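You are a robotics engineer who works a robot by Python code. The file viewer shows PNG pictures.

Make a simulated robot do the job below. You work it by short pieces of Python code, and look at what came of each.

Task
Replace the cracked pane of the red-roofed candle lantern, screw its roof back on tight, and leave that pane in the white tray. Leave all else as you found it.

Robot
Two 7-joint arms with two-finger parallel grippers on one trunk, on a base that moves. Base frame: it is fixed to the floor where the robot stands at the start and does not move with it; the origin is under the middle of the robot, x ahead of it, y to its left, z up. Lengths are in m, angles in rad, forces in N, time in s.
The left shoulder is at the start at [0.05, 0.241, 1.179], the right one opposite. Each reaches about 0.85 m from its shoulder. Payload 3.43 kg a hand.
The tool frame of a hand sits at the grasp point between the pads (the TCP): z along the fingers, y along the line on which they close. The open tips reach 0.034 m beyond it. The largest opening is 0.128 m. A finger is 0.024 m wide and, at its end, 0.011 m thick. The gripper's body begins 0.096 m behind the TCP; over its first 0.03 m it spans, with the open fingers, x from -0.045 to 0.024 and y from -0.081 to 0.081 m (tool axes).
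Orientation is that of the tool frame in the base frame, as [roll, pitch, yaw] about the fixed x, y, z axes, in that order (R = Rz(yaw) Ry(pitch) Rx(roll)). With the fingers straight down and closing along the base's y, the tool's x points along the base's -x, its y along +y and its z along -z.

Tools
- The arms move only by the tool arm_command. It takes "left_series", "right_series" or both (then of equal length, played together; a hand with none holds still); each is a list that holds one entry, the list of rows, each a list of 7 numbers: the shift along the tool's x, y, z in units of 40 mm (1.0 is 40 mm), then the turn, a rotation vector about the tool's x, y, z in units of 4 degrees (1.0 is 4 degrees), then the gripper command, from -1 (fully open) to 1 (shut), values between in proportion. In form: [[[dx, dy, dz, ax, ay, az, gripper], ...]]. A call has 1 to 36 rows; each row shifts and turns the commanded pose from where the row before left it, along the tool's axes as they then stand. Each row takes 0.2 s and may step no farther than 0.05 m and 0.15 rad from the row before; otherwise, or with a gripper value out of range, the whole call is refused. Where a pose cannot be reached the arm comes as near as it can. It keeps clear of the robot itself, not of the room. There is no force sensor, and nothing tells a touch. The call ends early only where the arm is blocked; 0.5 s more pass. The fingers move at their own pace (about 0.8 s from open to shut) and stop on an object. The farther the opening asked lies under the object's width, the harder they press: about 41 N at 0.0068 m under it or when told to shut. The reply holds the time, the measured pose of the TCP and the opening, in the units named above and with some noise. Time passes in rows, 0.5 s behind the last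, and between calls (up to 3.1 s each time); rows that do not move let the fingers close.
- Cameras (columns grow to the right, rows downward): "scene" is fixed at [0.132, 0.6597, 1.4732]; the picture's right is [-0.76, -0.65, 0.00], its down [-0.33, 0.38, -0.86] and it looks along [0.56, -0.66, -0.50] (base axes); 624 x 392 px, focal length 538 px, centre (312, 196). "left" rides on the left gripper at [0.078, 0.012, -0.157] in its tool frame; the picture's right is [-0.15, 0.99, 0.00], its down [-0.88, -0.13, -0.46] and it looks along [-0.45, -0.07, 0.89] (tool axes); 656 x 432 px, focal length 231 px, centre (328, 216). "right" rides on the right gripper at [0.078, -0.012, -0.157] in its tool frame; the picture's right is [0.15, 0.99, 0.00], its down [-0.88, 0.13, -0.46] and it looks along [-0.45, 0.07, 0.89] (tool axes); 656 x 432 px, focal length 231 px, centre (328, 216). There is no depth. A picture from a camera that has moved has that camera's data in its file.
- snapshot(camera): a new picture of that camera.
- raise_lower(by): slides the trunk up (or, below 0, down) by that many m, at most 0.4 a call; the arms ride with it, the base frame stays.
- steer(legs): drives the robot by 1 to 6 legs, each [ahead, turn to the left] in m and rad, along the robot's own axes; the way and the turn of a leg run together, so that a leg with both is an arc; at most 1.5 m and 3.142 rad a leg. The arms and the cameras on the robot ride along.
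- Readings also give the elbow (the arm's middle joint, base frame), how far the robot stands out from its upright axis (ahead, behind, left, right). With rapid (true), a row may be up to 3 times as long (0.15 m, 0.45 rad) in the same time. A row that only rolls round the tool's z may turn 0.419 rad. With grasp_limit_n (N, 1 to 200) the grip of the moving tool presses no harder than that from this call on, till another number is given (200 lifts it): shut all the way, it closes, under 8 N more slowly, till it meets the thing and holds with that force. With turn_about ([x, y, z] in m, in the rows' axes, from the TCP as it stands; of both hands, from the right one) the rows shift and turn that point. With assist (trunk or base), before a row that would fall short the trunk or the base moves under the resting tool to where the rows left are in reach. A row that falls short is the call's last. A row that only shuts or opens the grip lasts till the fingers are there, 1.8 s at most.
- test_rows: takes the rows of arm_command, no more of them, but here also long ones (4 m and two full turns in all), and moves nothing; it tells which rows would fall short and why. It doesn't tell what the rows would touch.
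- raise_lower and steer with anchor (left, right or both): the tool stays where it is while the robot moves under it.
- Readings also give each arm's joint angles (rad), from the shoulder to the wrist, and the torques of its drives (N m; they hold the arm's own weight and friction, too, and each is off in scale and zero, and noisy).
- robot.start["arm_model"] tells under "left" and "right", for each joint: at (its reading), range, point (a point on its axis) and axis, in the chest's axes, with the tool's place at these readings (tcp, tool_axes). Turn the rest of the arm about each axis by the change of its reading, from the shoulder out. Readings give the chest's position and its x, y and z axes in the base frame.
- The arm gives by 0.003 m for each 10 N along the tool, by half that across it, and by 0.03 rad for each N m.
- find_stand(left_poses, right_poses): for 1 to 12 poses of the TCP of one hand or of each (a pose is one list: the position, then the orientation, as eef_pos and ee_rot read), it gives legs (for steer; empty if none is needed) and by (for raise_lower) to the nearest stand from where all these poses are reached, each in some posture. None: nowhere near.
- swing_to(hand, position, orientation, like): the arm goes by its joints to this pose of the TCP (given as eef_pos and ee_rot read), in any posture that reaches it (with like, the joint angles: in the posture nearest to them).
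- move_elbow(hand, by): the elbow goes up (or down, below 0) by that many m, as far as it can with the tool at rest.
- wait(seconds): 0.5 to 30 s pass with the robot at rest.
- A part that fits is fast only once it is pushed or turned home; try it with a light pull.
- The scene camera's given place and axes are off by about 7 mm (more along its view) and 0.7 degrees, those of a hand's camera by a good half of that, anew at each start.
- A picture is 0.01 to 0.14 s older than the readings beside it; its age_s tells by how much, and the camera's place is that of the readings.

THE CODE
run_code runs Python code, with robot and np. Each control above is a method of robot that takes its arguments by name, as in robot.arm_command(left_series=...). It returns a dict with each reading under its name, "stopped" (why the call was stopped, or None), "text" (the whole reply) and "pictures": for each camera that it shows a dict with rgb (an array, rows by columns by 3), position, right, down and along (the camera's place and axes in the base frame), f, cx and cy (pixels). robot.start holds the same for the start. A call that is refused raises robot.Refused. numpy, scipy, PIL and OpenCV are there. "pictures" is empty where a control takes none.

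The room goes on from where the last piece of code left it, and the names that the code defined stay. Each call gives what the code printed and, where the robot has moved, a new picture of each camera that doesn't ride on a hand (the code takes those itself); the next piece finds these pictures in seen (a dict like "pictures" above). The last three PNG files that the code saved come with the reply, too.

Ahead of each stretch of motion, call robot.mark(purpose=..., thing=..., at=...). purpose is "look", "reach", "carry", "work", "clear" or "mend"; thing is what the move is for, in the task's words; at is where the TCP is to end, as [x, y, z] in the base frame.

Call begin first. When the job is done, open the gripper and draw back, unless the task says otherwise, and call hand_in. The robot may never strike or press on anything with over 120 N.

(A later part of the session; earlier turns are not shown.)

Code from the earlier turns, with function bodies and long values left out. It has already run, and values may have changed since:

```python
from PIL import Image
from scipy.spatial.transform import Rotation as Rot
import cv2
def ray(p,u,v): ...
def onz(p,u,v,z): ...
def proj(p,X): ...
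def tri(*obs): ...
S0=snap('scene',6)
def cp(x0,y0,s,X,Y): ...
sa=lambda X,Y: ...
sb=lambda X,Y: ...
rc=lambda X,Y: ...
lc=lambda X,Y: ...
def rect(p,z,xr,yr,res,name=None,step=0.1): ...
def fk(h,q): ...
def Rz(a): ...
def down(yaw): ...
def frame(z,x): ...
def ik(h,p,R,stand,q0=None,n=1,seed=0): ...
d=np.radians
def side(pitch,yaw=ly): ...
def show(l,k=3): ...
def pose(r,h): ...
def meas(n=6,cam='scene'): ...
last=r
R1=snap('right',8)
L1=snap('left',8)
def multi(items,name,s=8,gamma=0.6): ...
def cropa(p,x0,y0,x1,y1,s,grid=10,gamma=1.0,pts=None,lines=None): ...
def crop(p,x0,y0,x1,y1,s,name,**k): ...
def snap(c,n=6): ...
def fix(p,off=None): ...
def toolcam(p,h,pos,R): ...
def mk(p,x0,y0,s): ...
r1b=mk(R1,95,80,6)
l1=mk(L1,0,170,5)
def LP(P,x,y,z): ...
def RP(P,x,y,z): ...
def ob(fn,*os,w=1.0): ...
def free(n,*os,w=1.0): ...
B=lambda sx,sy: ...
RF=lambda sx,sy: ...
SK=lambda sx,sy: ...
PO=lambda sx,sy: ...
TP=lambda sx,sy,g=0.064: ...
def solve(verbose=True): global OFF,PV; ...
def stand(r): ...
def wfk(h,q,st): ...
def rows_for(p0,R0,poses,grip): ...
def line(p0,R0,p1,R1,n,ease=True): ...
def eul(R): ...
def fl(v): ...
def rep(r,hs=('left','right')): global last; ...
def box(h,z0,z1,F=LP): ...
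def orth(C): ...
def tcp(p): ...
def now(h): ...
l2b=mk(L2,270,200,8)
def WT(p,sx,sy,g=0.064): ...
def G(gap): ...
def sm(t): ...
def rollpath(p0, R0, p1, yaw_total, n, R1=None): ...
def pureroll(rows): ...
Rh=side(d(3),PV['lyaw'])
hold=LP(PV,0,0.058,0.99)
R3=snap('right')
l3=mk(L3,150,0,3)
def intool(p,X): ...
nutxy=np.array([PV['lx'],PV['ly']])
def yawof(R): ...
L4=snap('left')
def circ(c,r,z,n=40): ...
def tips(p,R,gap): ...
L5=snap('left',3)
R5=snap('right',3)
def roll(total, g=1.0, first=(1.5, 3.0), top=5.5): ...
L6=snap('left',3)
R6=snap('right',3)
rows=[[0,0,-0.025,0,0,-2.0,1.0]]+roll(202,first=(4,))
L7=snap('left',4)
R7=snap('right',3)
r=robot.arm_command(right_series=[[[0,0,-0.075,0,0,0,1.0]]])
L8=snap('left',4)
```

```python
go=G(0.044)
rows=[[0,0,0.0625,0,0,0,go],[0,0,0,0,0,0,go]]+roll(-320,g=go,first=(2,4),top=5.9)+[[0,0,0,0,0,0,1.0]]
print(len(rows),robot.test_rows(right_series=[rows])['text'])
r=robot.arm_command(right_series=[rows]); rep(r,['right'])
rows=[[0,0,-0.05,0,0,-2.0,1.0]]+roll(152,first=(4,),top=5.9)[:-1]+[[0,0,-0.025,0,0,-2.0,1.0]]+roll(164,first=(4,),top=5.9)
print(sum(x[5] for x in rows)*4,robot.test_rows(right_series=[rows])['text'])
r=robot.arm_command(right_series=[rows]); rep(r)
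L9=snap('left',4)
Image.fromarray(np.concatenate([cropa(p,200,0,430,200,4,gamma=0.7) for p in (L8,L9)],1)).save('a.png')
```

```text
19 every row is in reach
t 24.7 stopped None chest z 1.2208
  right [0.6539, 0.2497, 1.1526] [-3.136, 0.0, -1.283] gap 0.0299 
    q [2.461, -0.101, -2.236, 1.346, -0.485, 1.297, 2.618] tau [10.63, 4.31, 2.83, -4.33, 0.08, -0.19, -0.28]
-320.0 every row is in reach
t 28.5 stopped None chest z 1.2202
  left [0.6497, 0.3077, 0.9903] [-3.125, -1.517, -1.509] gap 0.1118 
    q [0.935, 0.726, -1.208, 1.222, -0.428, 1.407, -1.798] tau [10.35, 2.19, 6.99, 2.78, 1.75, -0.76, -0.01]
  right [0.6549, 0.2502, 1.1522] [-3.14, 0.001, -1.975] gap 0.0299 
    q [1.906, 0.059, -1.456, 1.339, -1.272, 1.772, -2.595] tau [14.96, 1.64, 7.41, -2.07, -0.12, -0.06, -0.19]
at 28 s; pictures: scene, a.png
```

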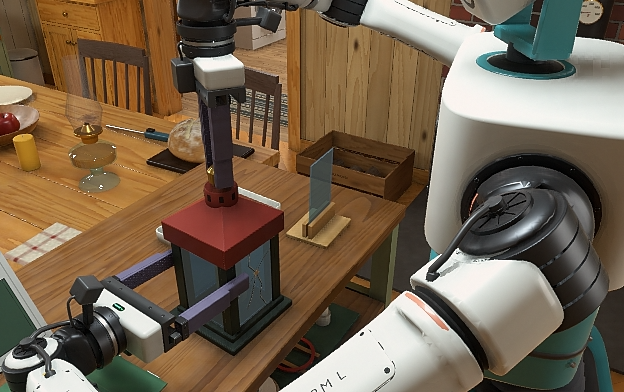

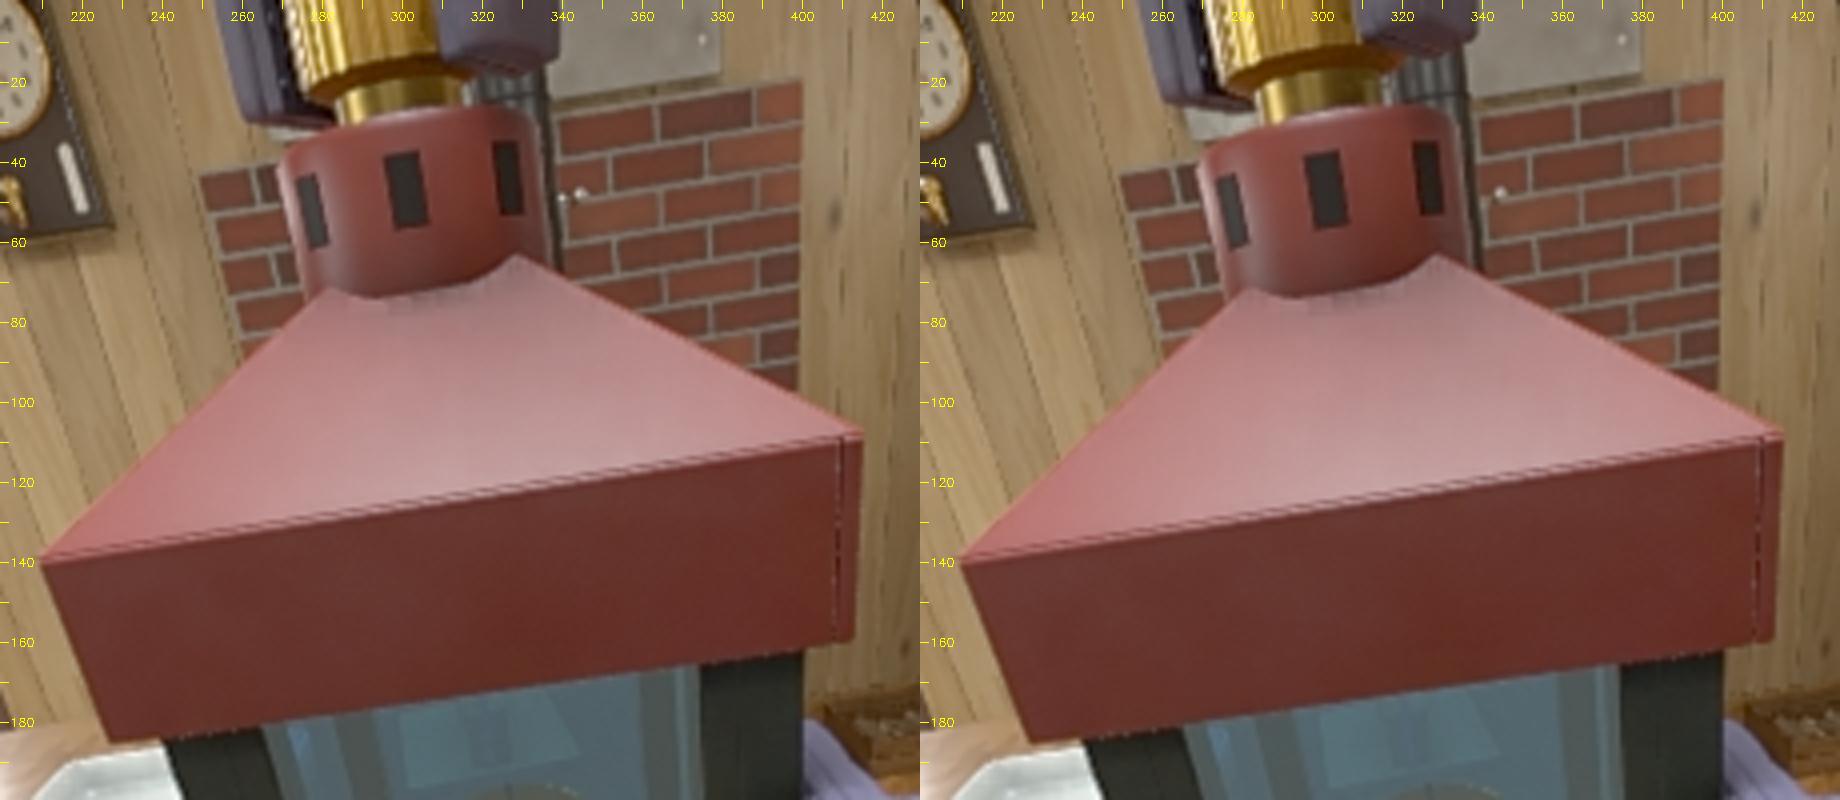

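```python
r=robot.arm_command(right_series=[[[0,0,-0.075,0,0,0,1.0]]]); rep(r)
L10=snap('left',4)
Image.fromarray(np.concatenate([cropa(p,200,0,430,200,4,gamma=0.7) for p in (L9,L10)],1)).save('a.png')
```

```text
t 28.9 stopped None chest z 1.22
  left [0.6497, 0.3077, 0.9903] [-3.125, -1.517, -1.507] gap 0.1118 
    q [0.935, 0.726, -1.208, 1.225, -0.428, 1.407, -1.796] tau [10.54, 2.48, 6.82, 2.93, 1.54, -1.03, 0.06]
  right [0.655, 0.2502, 1.1522] [3.141, 0.001, -1.975] gap 0.0299 
    q [1.906, 0.059, -1.456, 1.339, -1.271, 1.772, -2.597] tau [17.57, 2.5, 9.18, -3.06, -0.02, -0.13, -0.22]
at 29 s; pictures: scene, a.png
```

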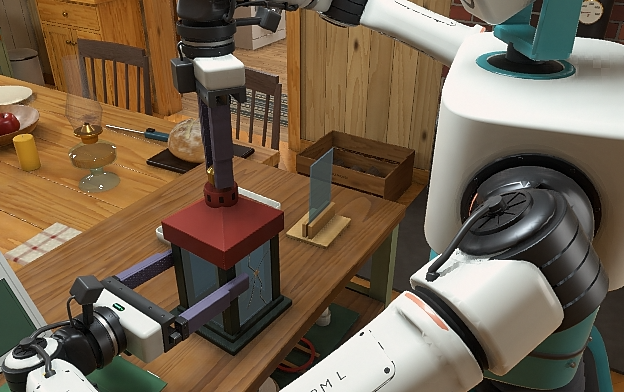

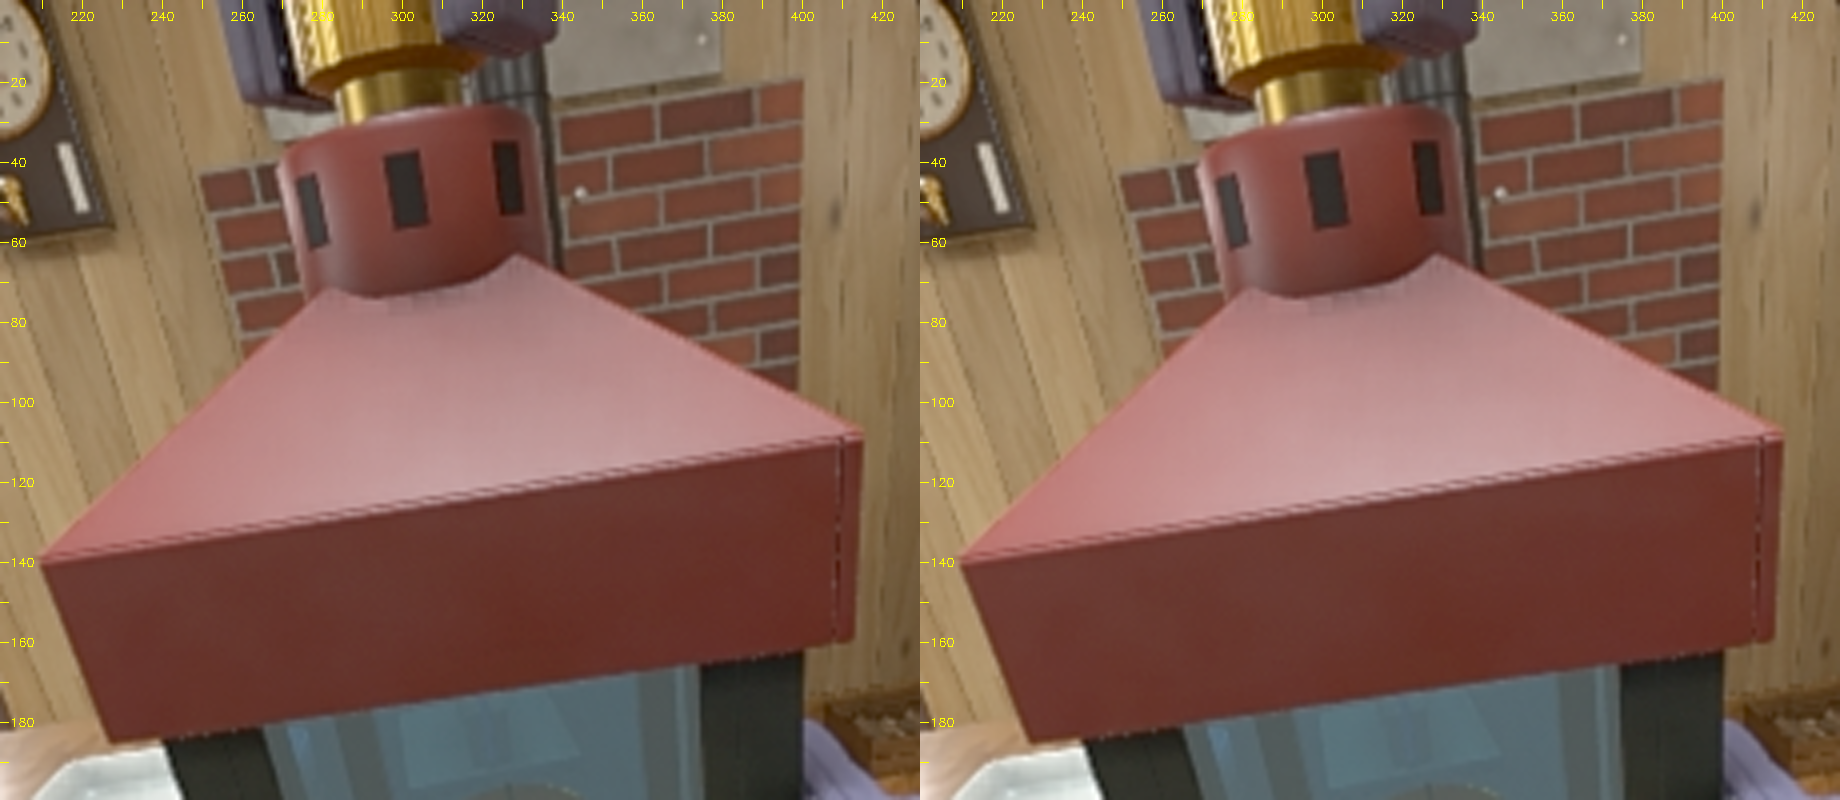

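```python
def rewind(dz,deg=-320):
    rows=[[0,0,dz/0.04,0,0,0,go],[0,0,0,0,0,0,go]]+roll(deg,g=go,first=(2,4),top=5.9)+[[0,0,0,0,0,0,1.0]]
    r=robot.arm_command(right_series=[rows]); rep(r,['right']); return r
def unscrew():
    rows=[[0,0,-0.075,0,0,-2.0,1.0]]+roll(304,first=(4,),top=5.9)+[[0,0,-0.075,0,0,-2.0,1.0]]
    r=robot.arm_command(right_series=[rows]); rep(r); return r
rewind(0.005); unscrew()
L11=snap('left',4)
Image.fromarray(np.concatenate([cropa(p,200,0,430,200,4,gamma=0.7) for p in (L10,L11)],1)).save('a.png')
```

```text
t 33.9 stopped None chest z 1.2202
  right [0.6546, 0.2508, 1.153] [-3.134, -0.002, -1.278] gap 0.0299 
    q [2.454, -0.098, -2.224, 1.342, -0.501, 1.306, 2.623] tau [11.93, 4.46, 3.29, -4.1, 0.37, 0.42, -0.15]
t 37.5 stopped None chest z 1.2186
  left [0.6497, 0.3077, 0.9903] [-3.125, -1.517, -1.507] gap 0.1118 
    q [0.935, 0.728, -1.208, 1.225, -0.428, 1.405, -1.798] tau [10.42, 2.09, 7.04, 2.5, 1.64, -1.15, 0.04]
  right [0.6548, 0.2502, 1.1543] [-3.139, -0.002, -1.974] gap 0.0299 
    q [1.897, 0.052, -1.44, 1.332, -1.286, 1.787, -2.595] tau [17.78, 0.96, 8.91, -2.23, 0.52, -0.3, -0.21]
at 38 s; pictures: scene, a.png
```

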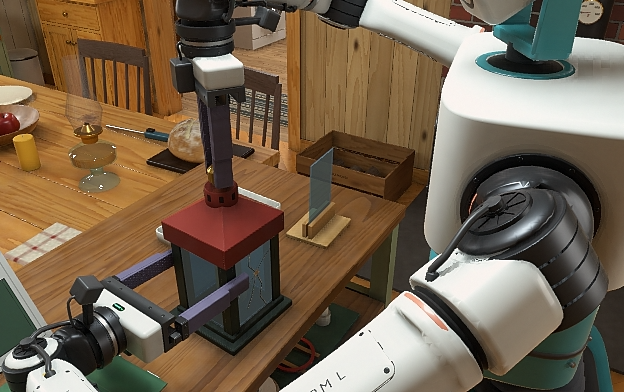

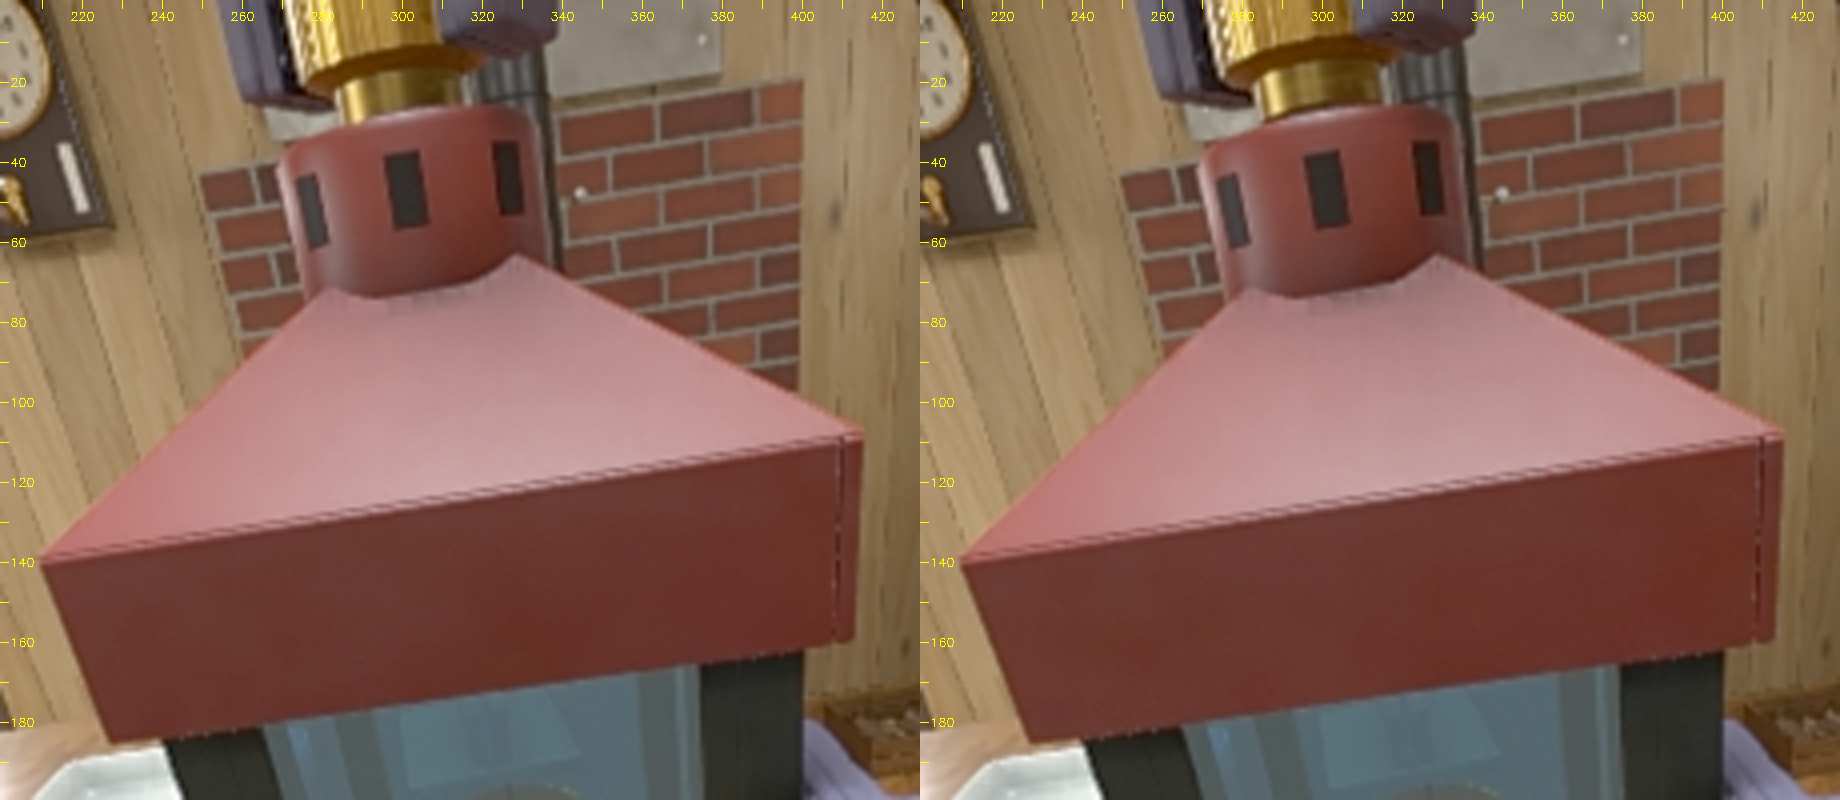

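```python
rewind(0.0045); unscrew()
L12=snap('left',4)
Image.fromarray(np.concatenate([cropa(p,200,0,430,200,4,gamma=0.7) for p in (L11,L12)],1)).save('a.png')
```

```text
t 42.6 stopped None chest z 1.2206
  right [0.6546, 0.2497, 1.1547] [-3.137, -0.002, -1.278] gap 0.0302 
    q [2.452, -0.096, -2.218, 1.339, -0.506, 1.312, 2.623] tau [11.41, 3.58, 2.79, -4.49, 0.05, -0.11, -0.15]
t 46.2 stopped None chest z 1.2172
  left [0.6498, 0.3077, 0.9903] [-3.125, -1.517, -1.507] gap 0.1118 
    q [0.937, 0.728, -1.208, 1.229, -0.428, 1.405, -1.794] tau [10.44, 2.0, 7.0, 2.3, 1.73, -0.82, -0.02]
  right [0.6546, 0.2498, 1.1546] [-3.14, -0.002, -1.978] gap 0.0302 
    q [1.902, 0.054, -1.438, 1.325, -1.278, 1.791, -2.597] tau [18.21, 2.22, 8.92, -2.53, -0.2, -0.27, -0.17]
at 46 s; pictures: scene, a.png
```

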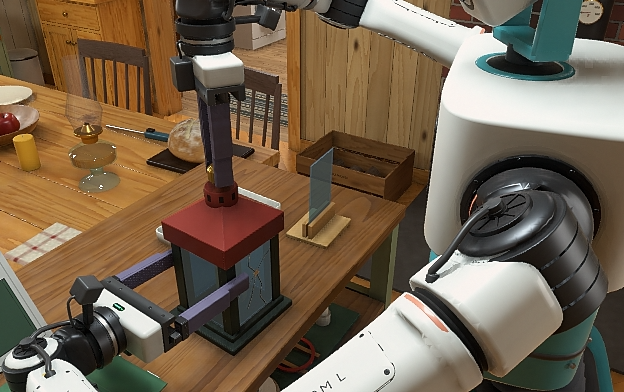

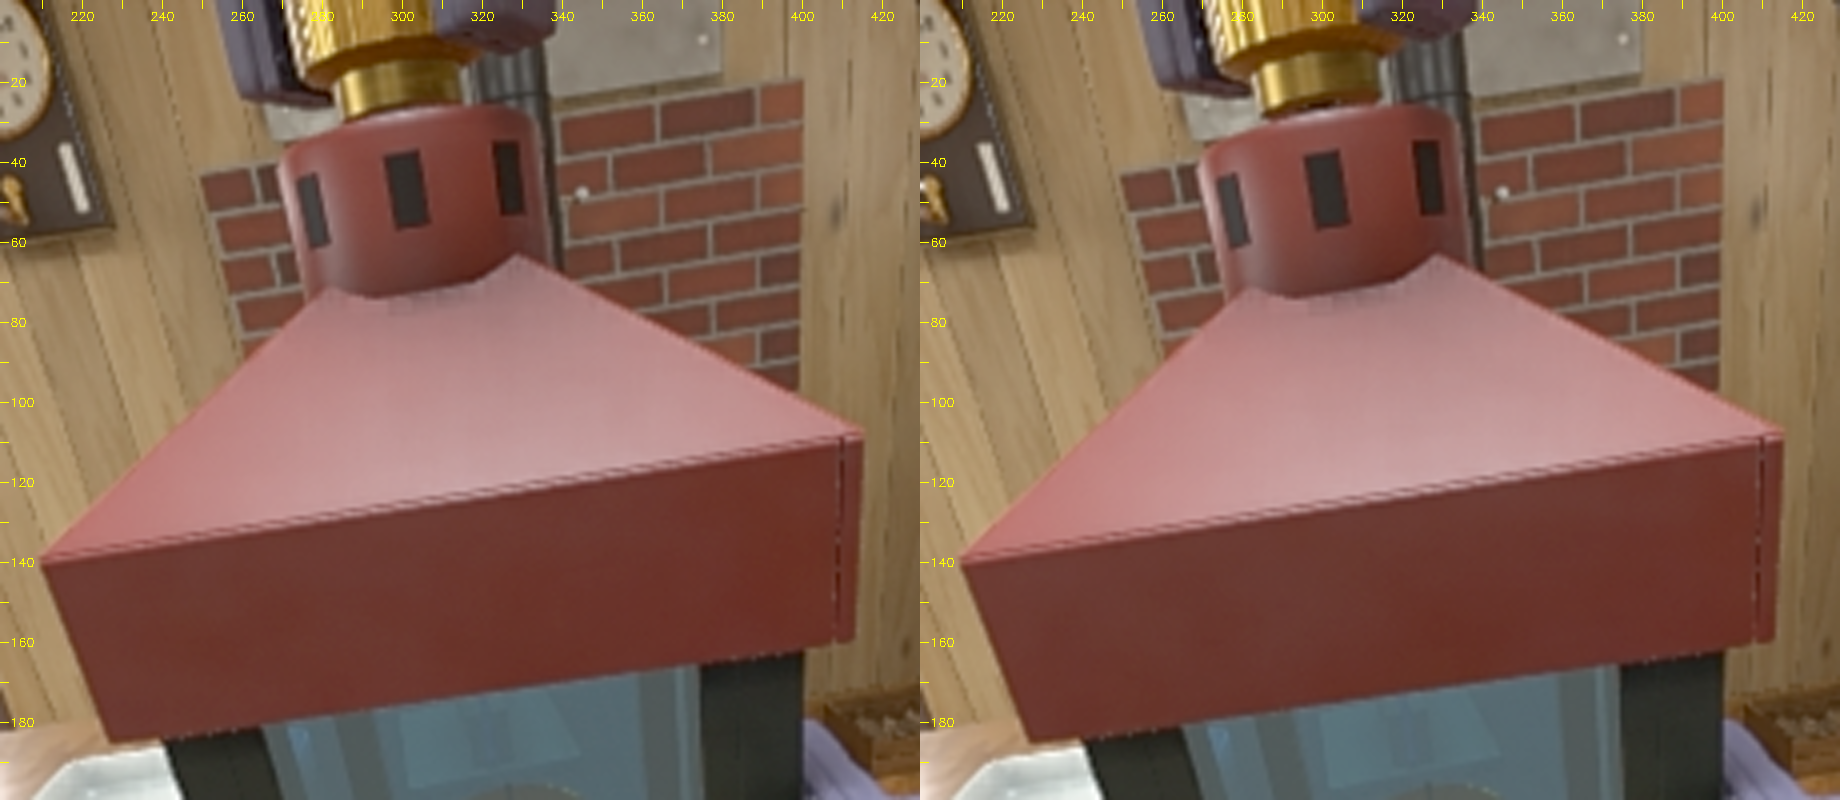

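```python
rewind(0.005); unscrew()
L13=snap('left',4)
Image.fromarray(np.concatenate([cropa(p,200,0,430,200,4,gamma=0.7) for p in (L12,L13)],1)).save('a.png')
```

```text
t 51.0 stopped None chest z 1.22
  right [0.6545, 0.2493, 1.1553] [-3.136, 0.001, -1.283] gap 0.0303 
    q [2.435, -0.08, -2.189, 1.337, -0.539, 1.326, 2.651] tau [11.69, 3.99, 3.82, -3.93, 0.36, 0.24, -0.19]
t 54.7 stopped None chest z 1.22
  left [0.65, 0.3077, 0.9903] [-3.129, -1.519, -1.506] gap 0.1118 
    q [0.935, 0.724, -1.208, 1.222, -0.428, 1.407, -1.798] tau [10.46, 1.68, 6.93, 2.68, 1.63, -0.49, -0.01]
  right [0.6553, 0.2499, 1.1601] [-3.139, 0.0, -1.976] gap 0.0302 
    q [1.897, 0.052, -1.422, 1.325, -1.29, 1.803, -2.595] tau [14.64, 0.79, 6.24, -1.58, 0.23, 0.22, -0.23]
at 55 s; pictures: scene, a.png
```

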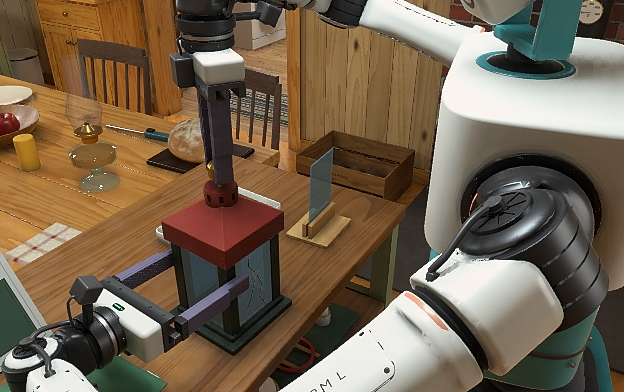

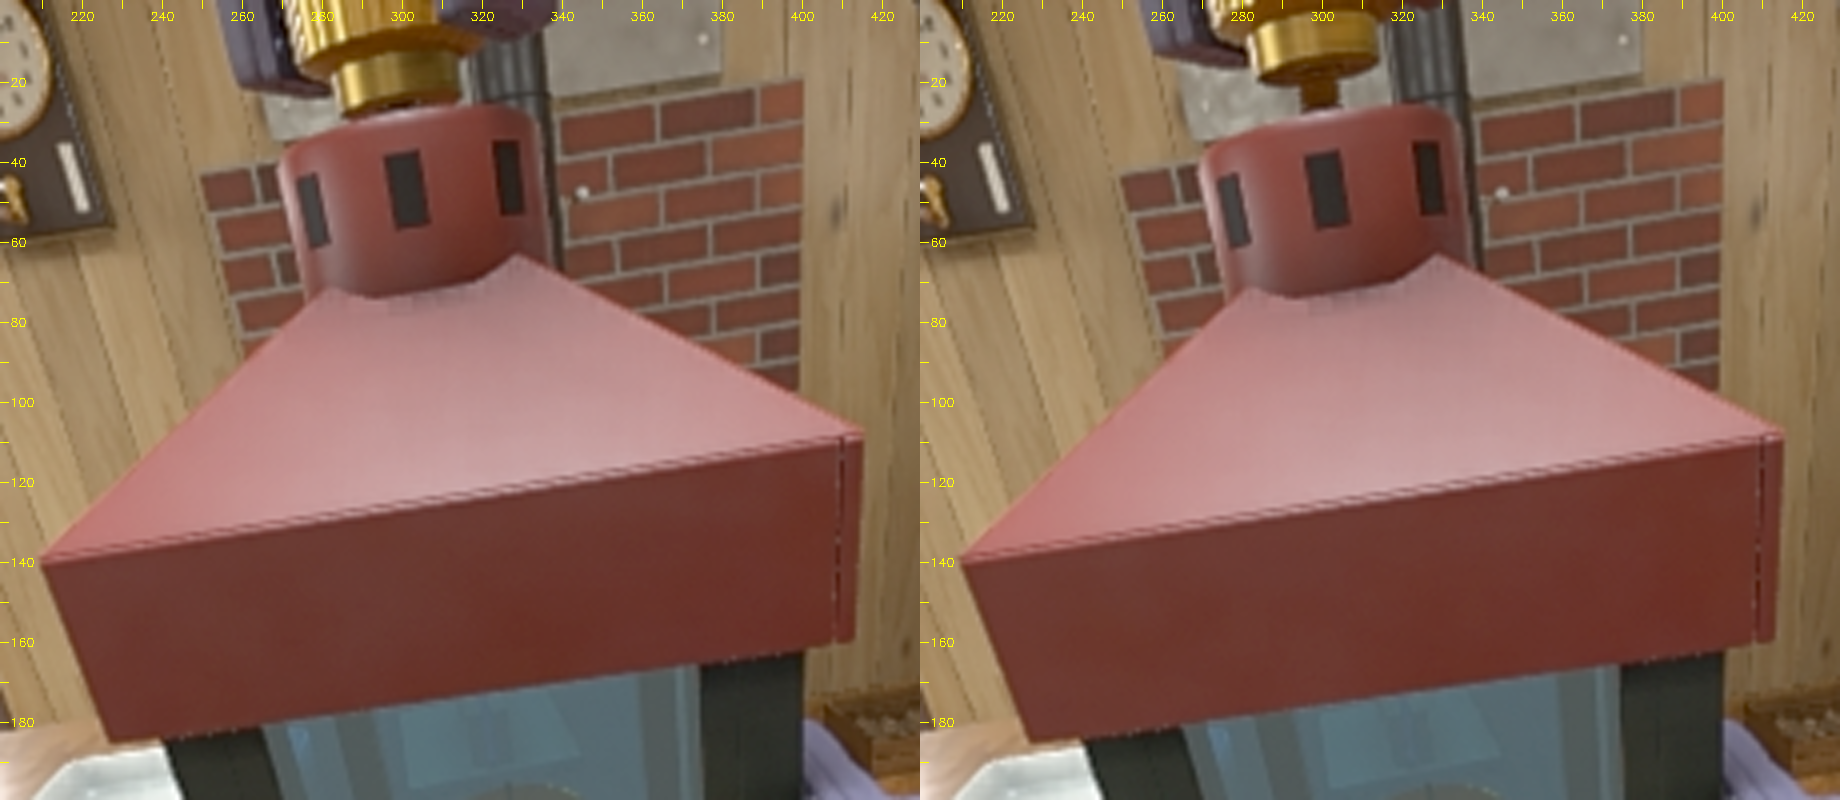

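```python
R13=snap('right',4)
robot.mark(purpose='carry',thing='roof nut of the lantern',at=fl([*nutxy,1.19]))
r=robot.arm_command(right_series=[[[0,0,-s,0,0,0,1.0] for s in (0.12,0.2,0.25,0.18)]]); rep(r,['right'])
L14=snap('left',4);R14=snap('right',6);S14=snap('scene')
Image.fromarray(np.concatenate([cropa(L14,250,0,350,100,7,gamma=0.7),cropa(S14,170,115,270,215,7,gamma=0.7)],1)).save('a.png')
crop(R14,0,0,656,300,2,'b.png',grid=20)
```

```text
t 56.0 stopped None chest z 1.22
  right [0.6535, 0.2503, 1.1912] [-3.139, -0.003, -1.979] gap 0.0302 
    q [1.948, 0.03, -1.391, 1.258, -1.258, 1.859, -2.615] tau [13.17, 1.69, 5.2, -1.8, -0.08, -0.21, -0.19]
at 56 s; pictures: scene, a.png, b.png
```

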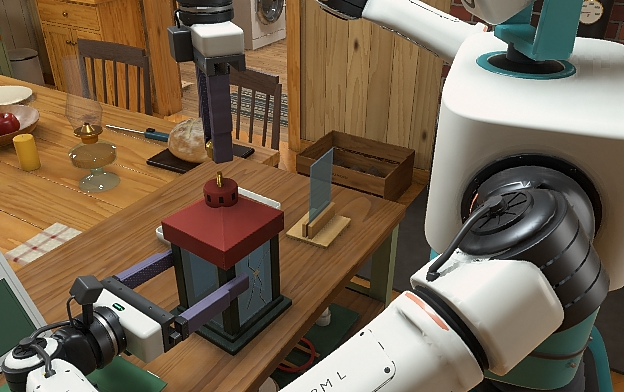

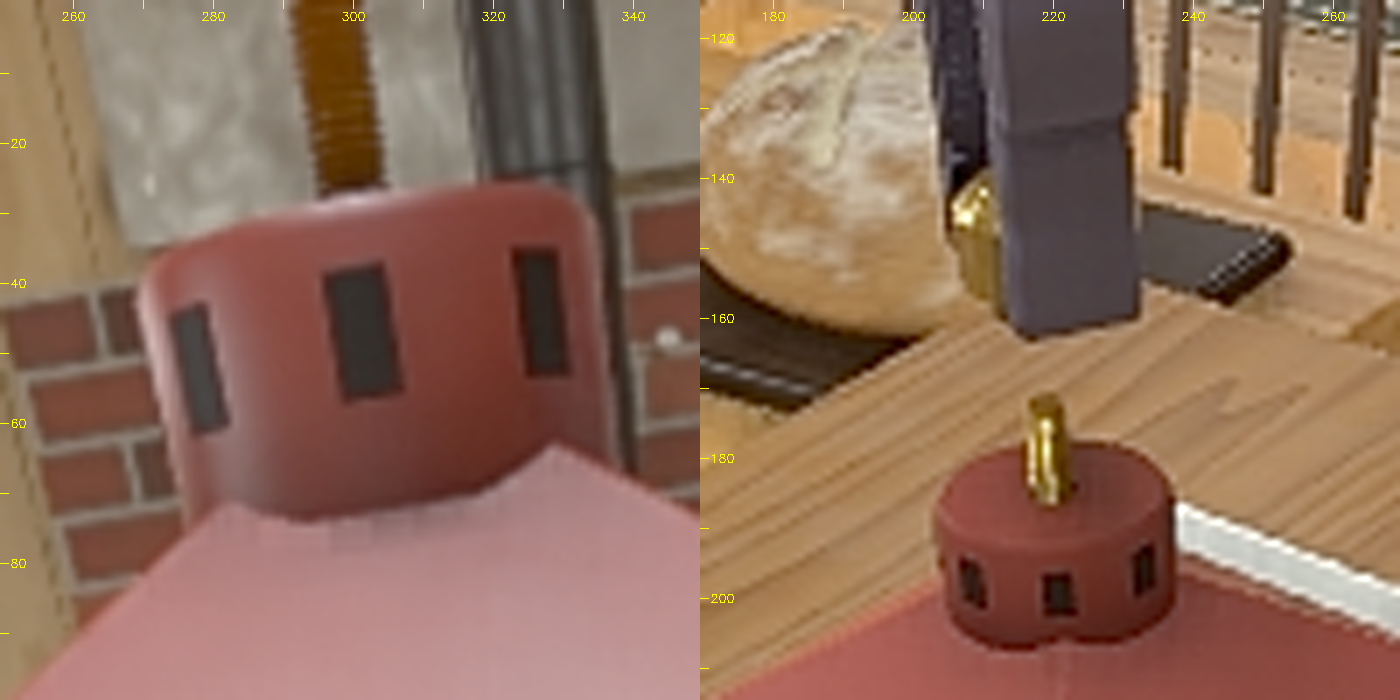

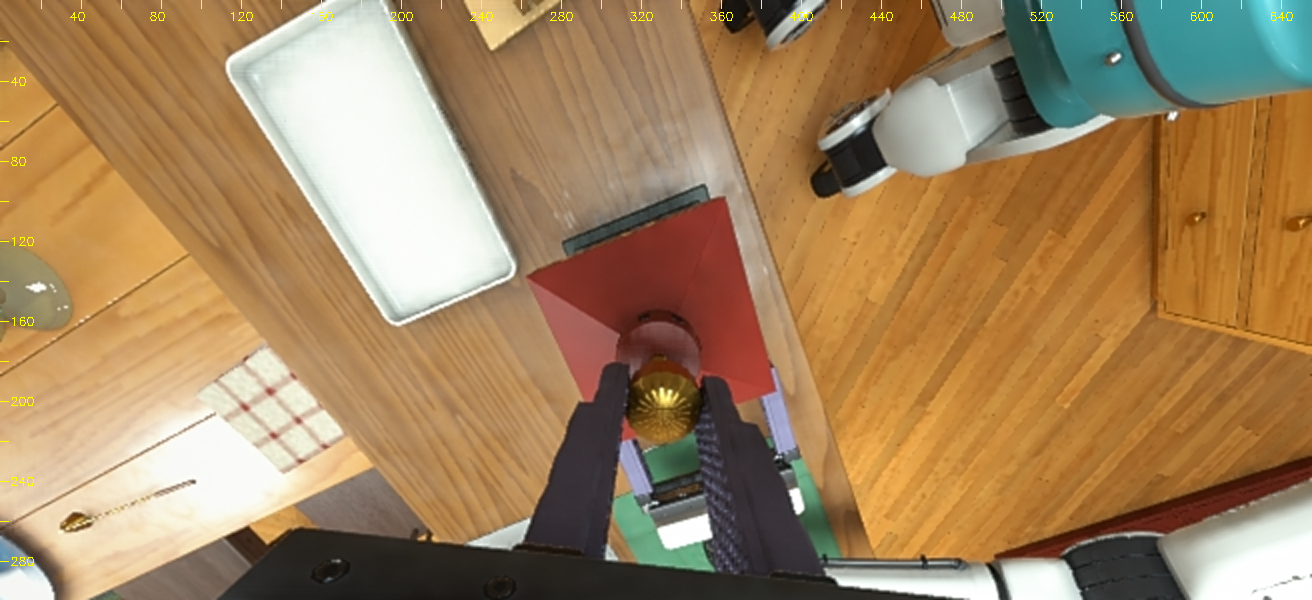

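```python
def onplane(p,u,v,X0,n):
    o,dd=ray(fix(p),u,v); return o+dd*((np.array(X0)-o)@n)/(dd@n)
ex=Rz(PV['lyaw'])@[1,0,0]; ey=Rz(PV['lyaw'])@[0,1,0]; C0=LP(PV,0,0,0)
print('base bottom',[onplane(*l2b(*q),C0+ey*(PV['bh']-0.001),ey) for q in [(160,599),(1000,502)]],onplane(*sa(535,1240),C0+ey*PV['bh'],ey))
print('base top',[onplane(*l2b(*q),C0+ey*(PV['bh']-0.001),ey) for q in [(160,552),(1000,452)]])
print('stud top',onplane(S14,219,171.5,C0,np.array([.77,-.64,0])))
# textured table points seen in two views
print('knot',tri((fix(R1),143,116),(fix(L1),18,189)))
r14=mk(R14,0,0,2)
print('tray BL',tri((fix(R14),)+r14(392,328)[1:],(fix(R1),)+r1b(1045,1062)[1:],(fix(S0),)+sa(60,482)[1:]))
print('tray FL',tri((fix(R14),)+r14(519,274)[1:],(fix(R1),)+r1b(1165,780)[1:]))
print('tray FR',tri((fix(S0),)+sa(820,318)[1:],(fix(R1),)+r1b(540,541)[1:],(fix(L1),)+l1(524,368)[1:]))
a=rect(fix(R14),0.90,(0.52,1.02),(-0.12,0.38),0.0007,step=0.05);b=rect(fix(R1),0.88,(0.52,1.02),(-0.22,0.38),0.0007,step=0.05)
Image.fromarray(np.concatenate([a,b],1)).save('a.png')
ST=stand(last)
print(ik('right',[0.76,0.10,0.92],down(d(10)),ST,q0=last['right_joint angles'])[0])
```

```text
base bottom [array([0.714 , 0.3226, 0.8792]), array([0.5834, 0.3123, 0.88  ])] [0.5801 0.3131 0.8791]
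base top [array([0.7118, 0.3224, 0.8888]), array([0.5835, 0.3123, 0.89  ])]
stud top [0.6545 0.25   1.1296]
knot (array([ 0.6707, -0.0737,  0.9733]), [array([ -3. , -24.3]), array([ 9.9, 16.6])])
tray BL (array([0.9096, 0.2143, 0.9028]), [array([ 0.4, -0.9]), array([0.1, 0. ]), array([-0.8, -0.4])])
tray FL (array([0.7773, 0.2028, 0.8916]), [array([0., 0.]), array([-0., -0.])])
tray FR (array([ 0.7959, -0.016 ,  0.9022]), [array([0.5, 0.4]), array([0.3, 0.7]), array([-0.4,  0.1])])
(np.float64(0.0), np.float64(0.63), array([ 1.56,  0.57, -1.76,  1.66, -1.6 ,  1.38, -1.84]), array([ 0.71, -0.19,  1.21]))
at 56 s; pictures: a.png
```

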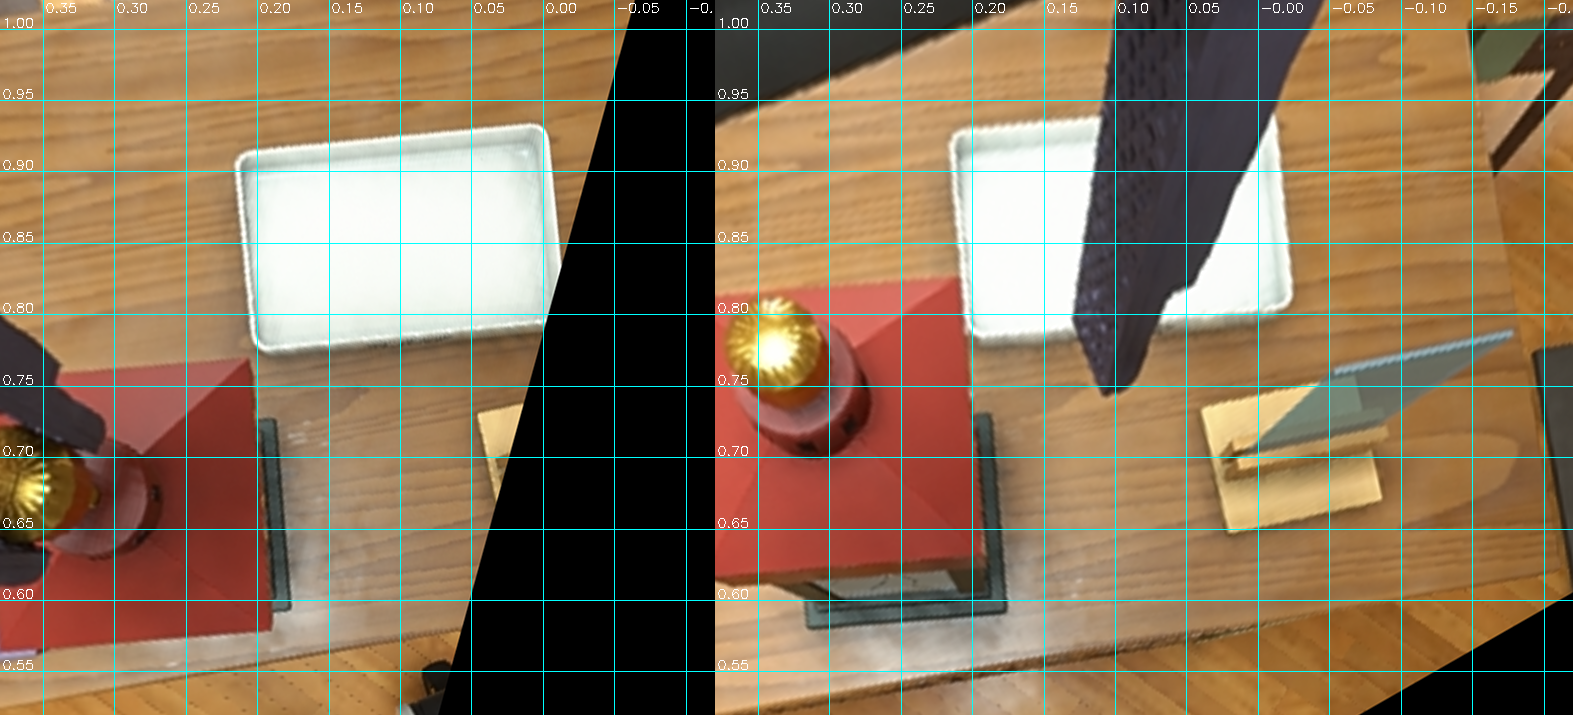

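```python
from scipy.special import comb
CMD={'right':(np.array([*nutxy,1.191]),down(yawof(tcp(R3)[1])+d(300))),'left':(hold,Rh)}
print(np.degrees(yawof(CMD['right'][1])),np.degrees(yawof(pose(last,'right')[1])))
def bez(cps,R0,R1,n,rot=(0.0,1.0),yaw=None,ein=0.25,eout=0.35):
    cps=np.array(cps,float); k=len(cps)-1; t=np.linspace(0,1,400)[:,None]
    C=sum(comb(k,i)*t**i*(1-t)**(k-i)*cps[i] for i in range(k+1))
    s=np.r_[0,np.cumsum(np.linalg.norm(np.diff(C,axis=0),axis=1))]
    tt=(np.arange(n)+0.5)/n; v=np.minimum(1,np.minimum(0.2+0.8*tt/ein,0.12+0.88*(1-tt)/eout)); S=np.cumsum(v)/v.sum()
    out=[]
    for i,x in enumerate(S):
        p=np.array([np.interp(x*s[-1],s,C[:,j]) for j in range(3)])
        u=sm(np.clip(((i+1)/n-rot[0])/(rot[1]-rot[0]),0,1))
        if yaw is None: R=R0@Rot.from_rotvec(Rot.from_matrix(R0.T@R1).as_rotvec()*u).as_matrix()
        else: R=Rz(yaw*u)@R0
        out.append((p,R))
    return out
def go_(h,poses,grip,test=False,**k):
    rows=rows_for(*CMD[h],poses,grip); a=np.array(rows)
    print('rows',len(rows),'max step %.3f m %.3f rad'%(np.linalg.norm(a[:,:3],axis=1).max()*.04,np.linalg.norm(a[:,3:6],axis=1).max()*d(4)))
    t=robot.test_rows(**{h+'_series':[rows]})['text']
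    if test or 'every row is in reach' not in t: print(t); return None
    r=robot.arm_command(**{h+'_series':[rows]},**k); CMD[h]=poses[-1]; rep(r,[h]); print('    cmd',CMD[h][0])
    return r
NUT=np.array([0.748,0.085]); ZT=0.8797
p0,R0_=CMD['right']
robot.mark(purpose='carry',thing='roof nut of the lantern',at=fl([*NUT,0.921]))
ps=bez([p0,[0.70,0.14,1.20],[*NUT,1.19],[*NUT,1.08],[*NUT,0.932]],R0_,down(d(10)),16,rot=(0,0.6))
for p,R in ps: print(p,round(np.degrees(yawof(R))))
r=go_('right',ps,1.0)
R15=snap('right');S15=snap('scene')
crop(R15,130,0,530,300,3,'a.png',grid=20,gamma=0.8)
```

```text
66.6451896221018 66.61165234361007
[0.6583 0.2408 1.1917] 63
[0.665  0.2257 1.1926] 58
[0.6748 0.2047 1.1932] 51
[0.6884 0.1782 1.1917] 44
[0.7042 0.1499 1.185 ] 37
[0.7195 0.125  1.1698] 30
[0.7316 0.107  1.145 ] 23
[0.7393 0.0962 1.1147] 17
[0.7437 0.0903 1.0824] 12
[0.7462 0.0873 1.0495] 10
[0.7474 0.0858 1.017 ] 10
[0.7478 0.0852 0.9896] 10
[0.748  0.085  0.9674] 10
[0.748  0.085  0.9504] 10
[0.748  0.085  0.9386] 10
[0.748 0.085 0.932] 10
rows 16 max step 0.033 m 0.128 rad
t 59.5 stopped None chest z 1.2198
  right [0.7483, 0.0843, 0.9342] [-3.14, 0.004, -2.967] gap 0.0302 
    q [1.627, 0.62, -1.799, 1.759, -1.569, 1.37, -1.798] tau [13.01, -0.43, 6.69, -0.18, -0.16, -0.16, -0.12]
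    cmd [0.748 0.085 0.932]
at 60 s; pictures: scene, a.png
```

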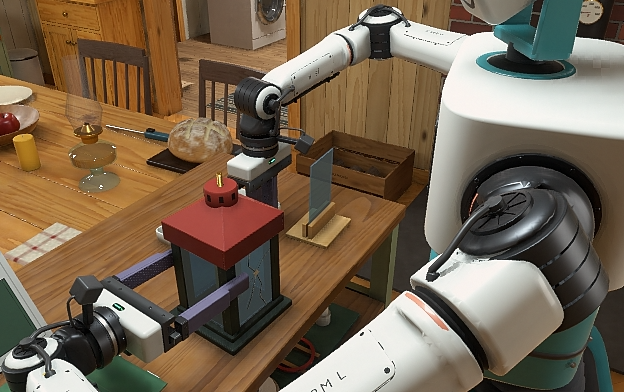

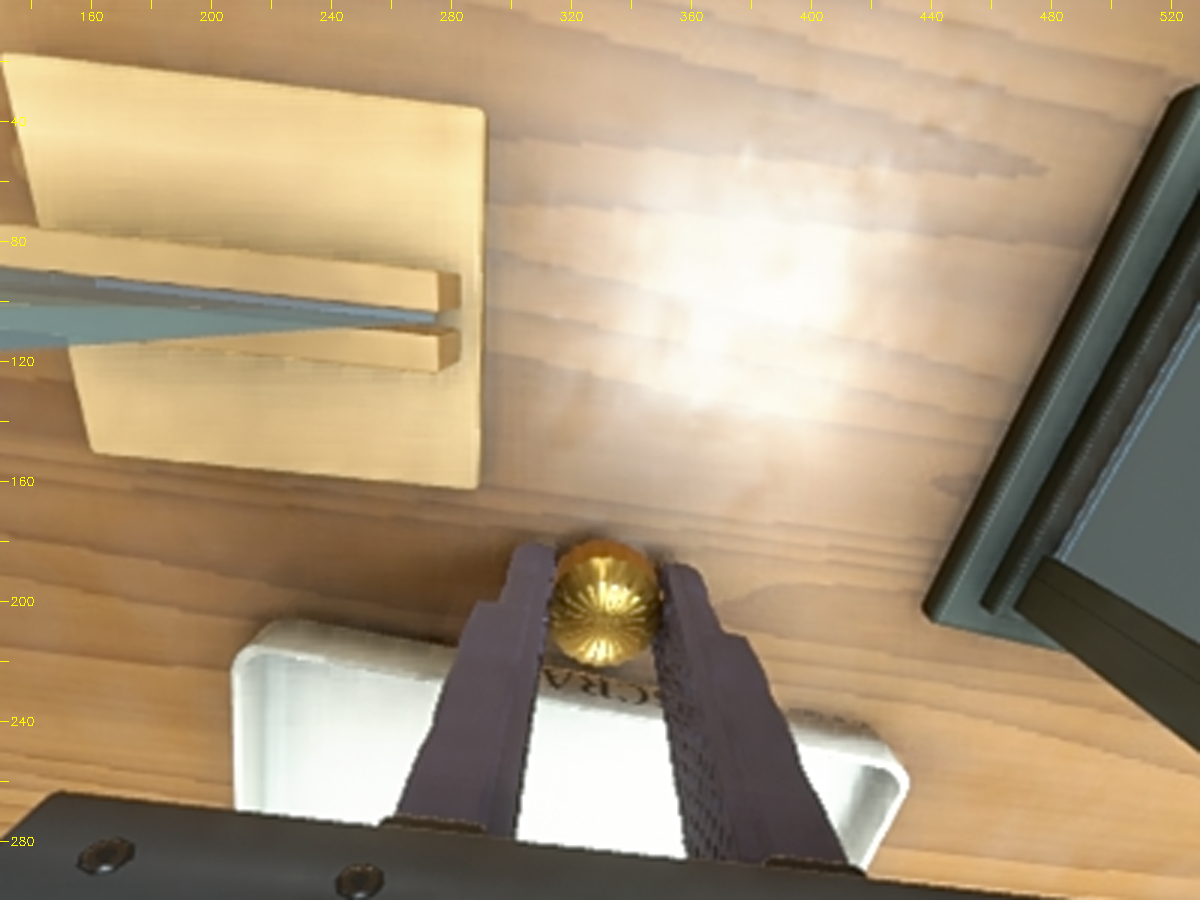

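```python
p0,R0_=CMD['right']
r=go_('right',line(p0,R0_,[*NUT,0.919],R0_,3),1.0)
R16=snap('right')
Image.fromarray(np.concatenate([cropa(p,270,150,390,250,6,gamma=0.8) for p in (R15,R16)],1)).save('a.png')
print(tcp(R15)[0],tcp(R16)[0])
```

```text
rows 3 max step 0.005 m 0.000 rad
t 60.6 stopped None chest z 1.2198
  right [0.7467, 0.0848, 0.9202] [-3.14, 0.003, -2.967] gap 0.0302 
    q [1.6, 0.614, -1.812, 1.751, -1.59, 1.347, -1.798] tau [13.4, -0.78, 6.05, -0.42, 0.03, -0.16, -0.2]
    cmd [0.748 0.085 0.919]
[0.7492 0.0845 0.9332] [0.7496 0.0843 0.9209]
at 61 s; pictures: scene, a.png
```

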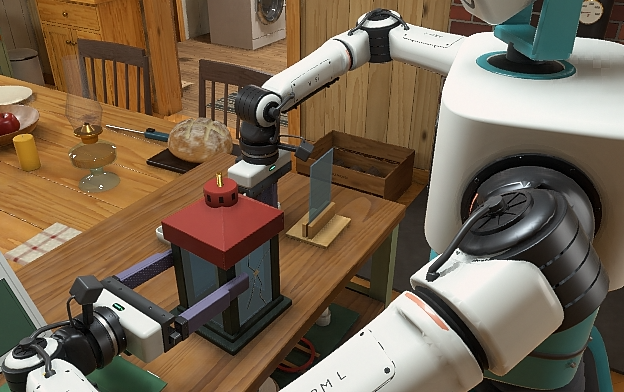

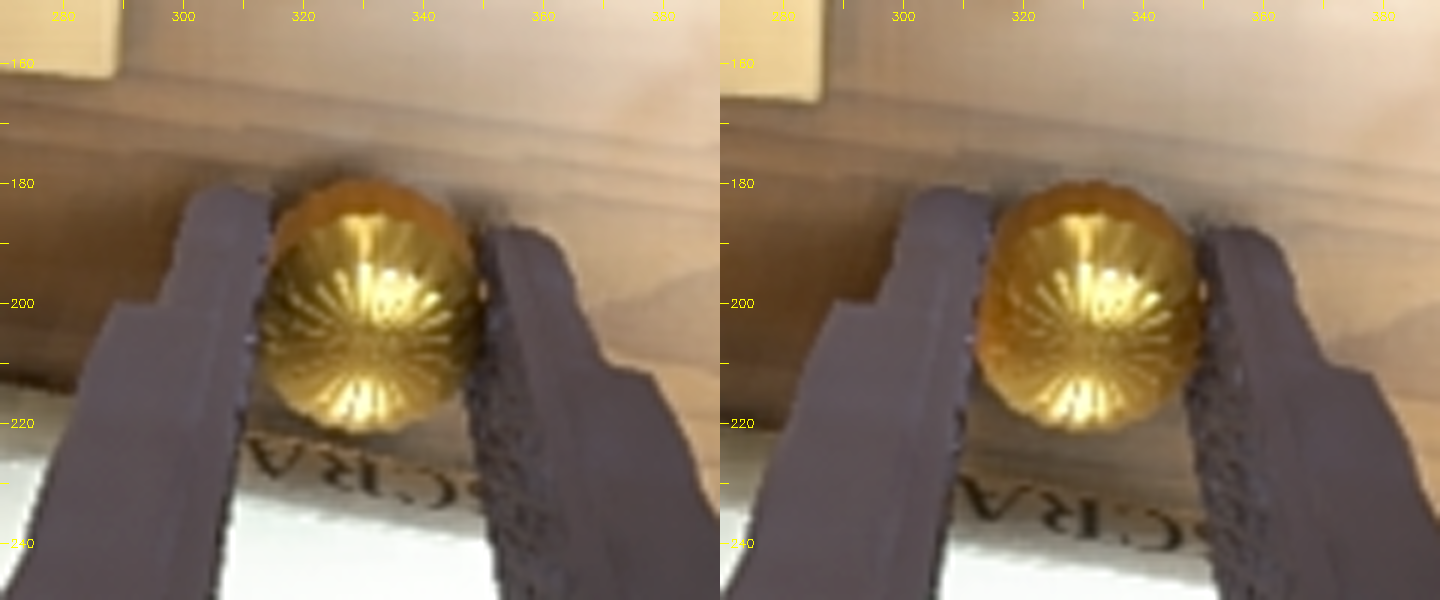

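```python
p0,R0_=CMD['right']
r=go_('right',line(p0,R0_,[*NUT,0.9165],R0_,1),1.0)
R17=snap('right')
def shift(a,b,box):
    x0,y0,x1,y1=box
    A=cv2.cvtColor(a['rgb'],cv2.COLOR_RGB2GRAY).astype(np.float32);B=cv2.cvtColor(b['rgb'],cv2.COLOR_RGB2GRAY).astype(np.float32)
    W=np.array([[1,0,x0],[0,1,y0]],np.float32)
    cc,W=cv2.findTransformECC(A[y0:y1,x0:x1].copy(),B,W,cv2.MOTION_TRANSLATION,(3,100,1e-5),None,1)
    return np.round(W[:,2]-[x0,y0],2),round(cc,3)
print(shift(R16,R17,(145,135,185,165)),shift(R16,R17,(430,180,470,215)),shift(R16,R17,(315,182,347,220)))
```

```text
rows 1 max step 0.003 m 0.000 rad
t 60.9 stopped None chest z 1.2199
  right [0.7468, 0.0848, 0.9202] [-3.14, 0.003, -2.967] gap 0.0302 
    q [1.6, 0.613, -1.812, 1.745, -1.588, 1.349, -1.801] tau [11.28, -1.11, 5.45, -1.01, -0.4, -0.61, -0.14]
    cmd [0.748  0.085  0.9165]
(array([-0.29,  0.11]), 0.998) (array([0.04, 0.13]), 0.999) (array([-0.01,  0.01]), 1.0)
at 61 s; pictures: scene
```

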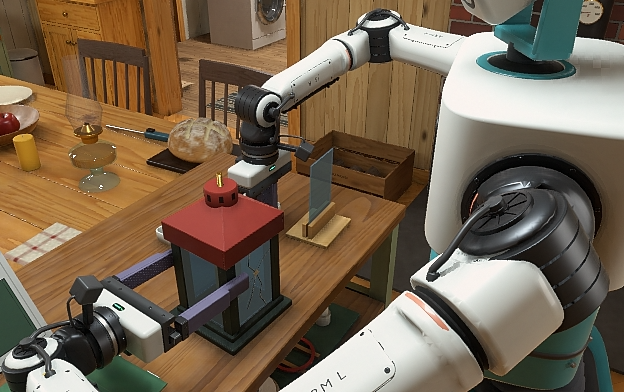

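```python
zj=onplane(*l3(470,222),C0+ey*0.0225,ey); print('junction',zj,onplane(*l3(458,87),C0+ey*0.0225,ey))
NUTPOSE=(np.array([*NUT,0.9190]),down(d(10)))
p0,R0_=CMD['right']
robot.mark(purpose='clear',thing='roof nut of the lantern',at=fl([*NUT,0.96]))
r=go_('right',[(np.array([*NUT,0.9185]),R0_)]*2+[(np.array([*NUT,0.9185]),R0_)],[1.0,G(0.05),G(0.05)])
R18=snap('right')
ZG=1.127
ps=bez([[*NUT,0.9185],[*NUT,1.10],[*NUT,1.26],[*nutxy,1.29],[*nutxy,1.20],[*nutxy,ZG]],R0_,down(PV['lyaw']),16,rot=(0.2,0.8))
for p,R in ps: print(p)
Image.fromarray(np.concatenate([cropa(p,270,150,390,250,6,gamma=0.8) for p in (R17,R18)],1)).save('a.png')
```

```text
junction [0.6526 0.2724 1.0837] [0.6506 0.2722 1.1074]
rows 3 max step 0.002 m 0.000 rad
t 62.0 stopped None chest z 1.2198
  right [0.7475, 0.0846, 0.9187] [-3.138, 0.002, -2.968] gap 0.05 
    q [1.599, 0.611, -1.812, 1.745, -1.59, 1.347, -1.801] tau [13.71, -0.18, 5.82, -0.11, -0.09, -0.11, -0.2]
    cmd [0.748  0.085  0.9185]
[0.748  0.085  0.9311]
[0.748  0.0851 0.952 ]
[0.7477 0.0855 0.9813]
[0.7468 0.0871 1.019 ]
[0.7446 0.091  1.0606]
[0.7405 0.0982 1.1017]
[0.734  0.1098 1.1414]
[0.7241 0.1272 1.1781]
[0.7101 0.1519 1.2087]
[0.6917 0.1843 1.2271]
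[0.6719 0.2192 1.2226]
[0.6602 0.2398 1.1981]
[0.6559 0.2475 1.1715]
[0.6547 0.2496 1.1502]
[0.6545 0.2499 1.1353]
[0.6545 0.2499 1.127 ]
at 62 s; pictures: scene, a.png
```

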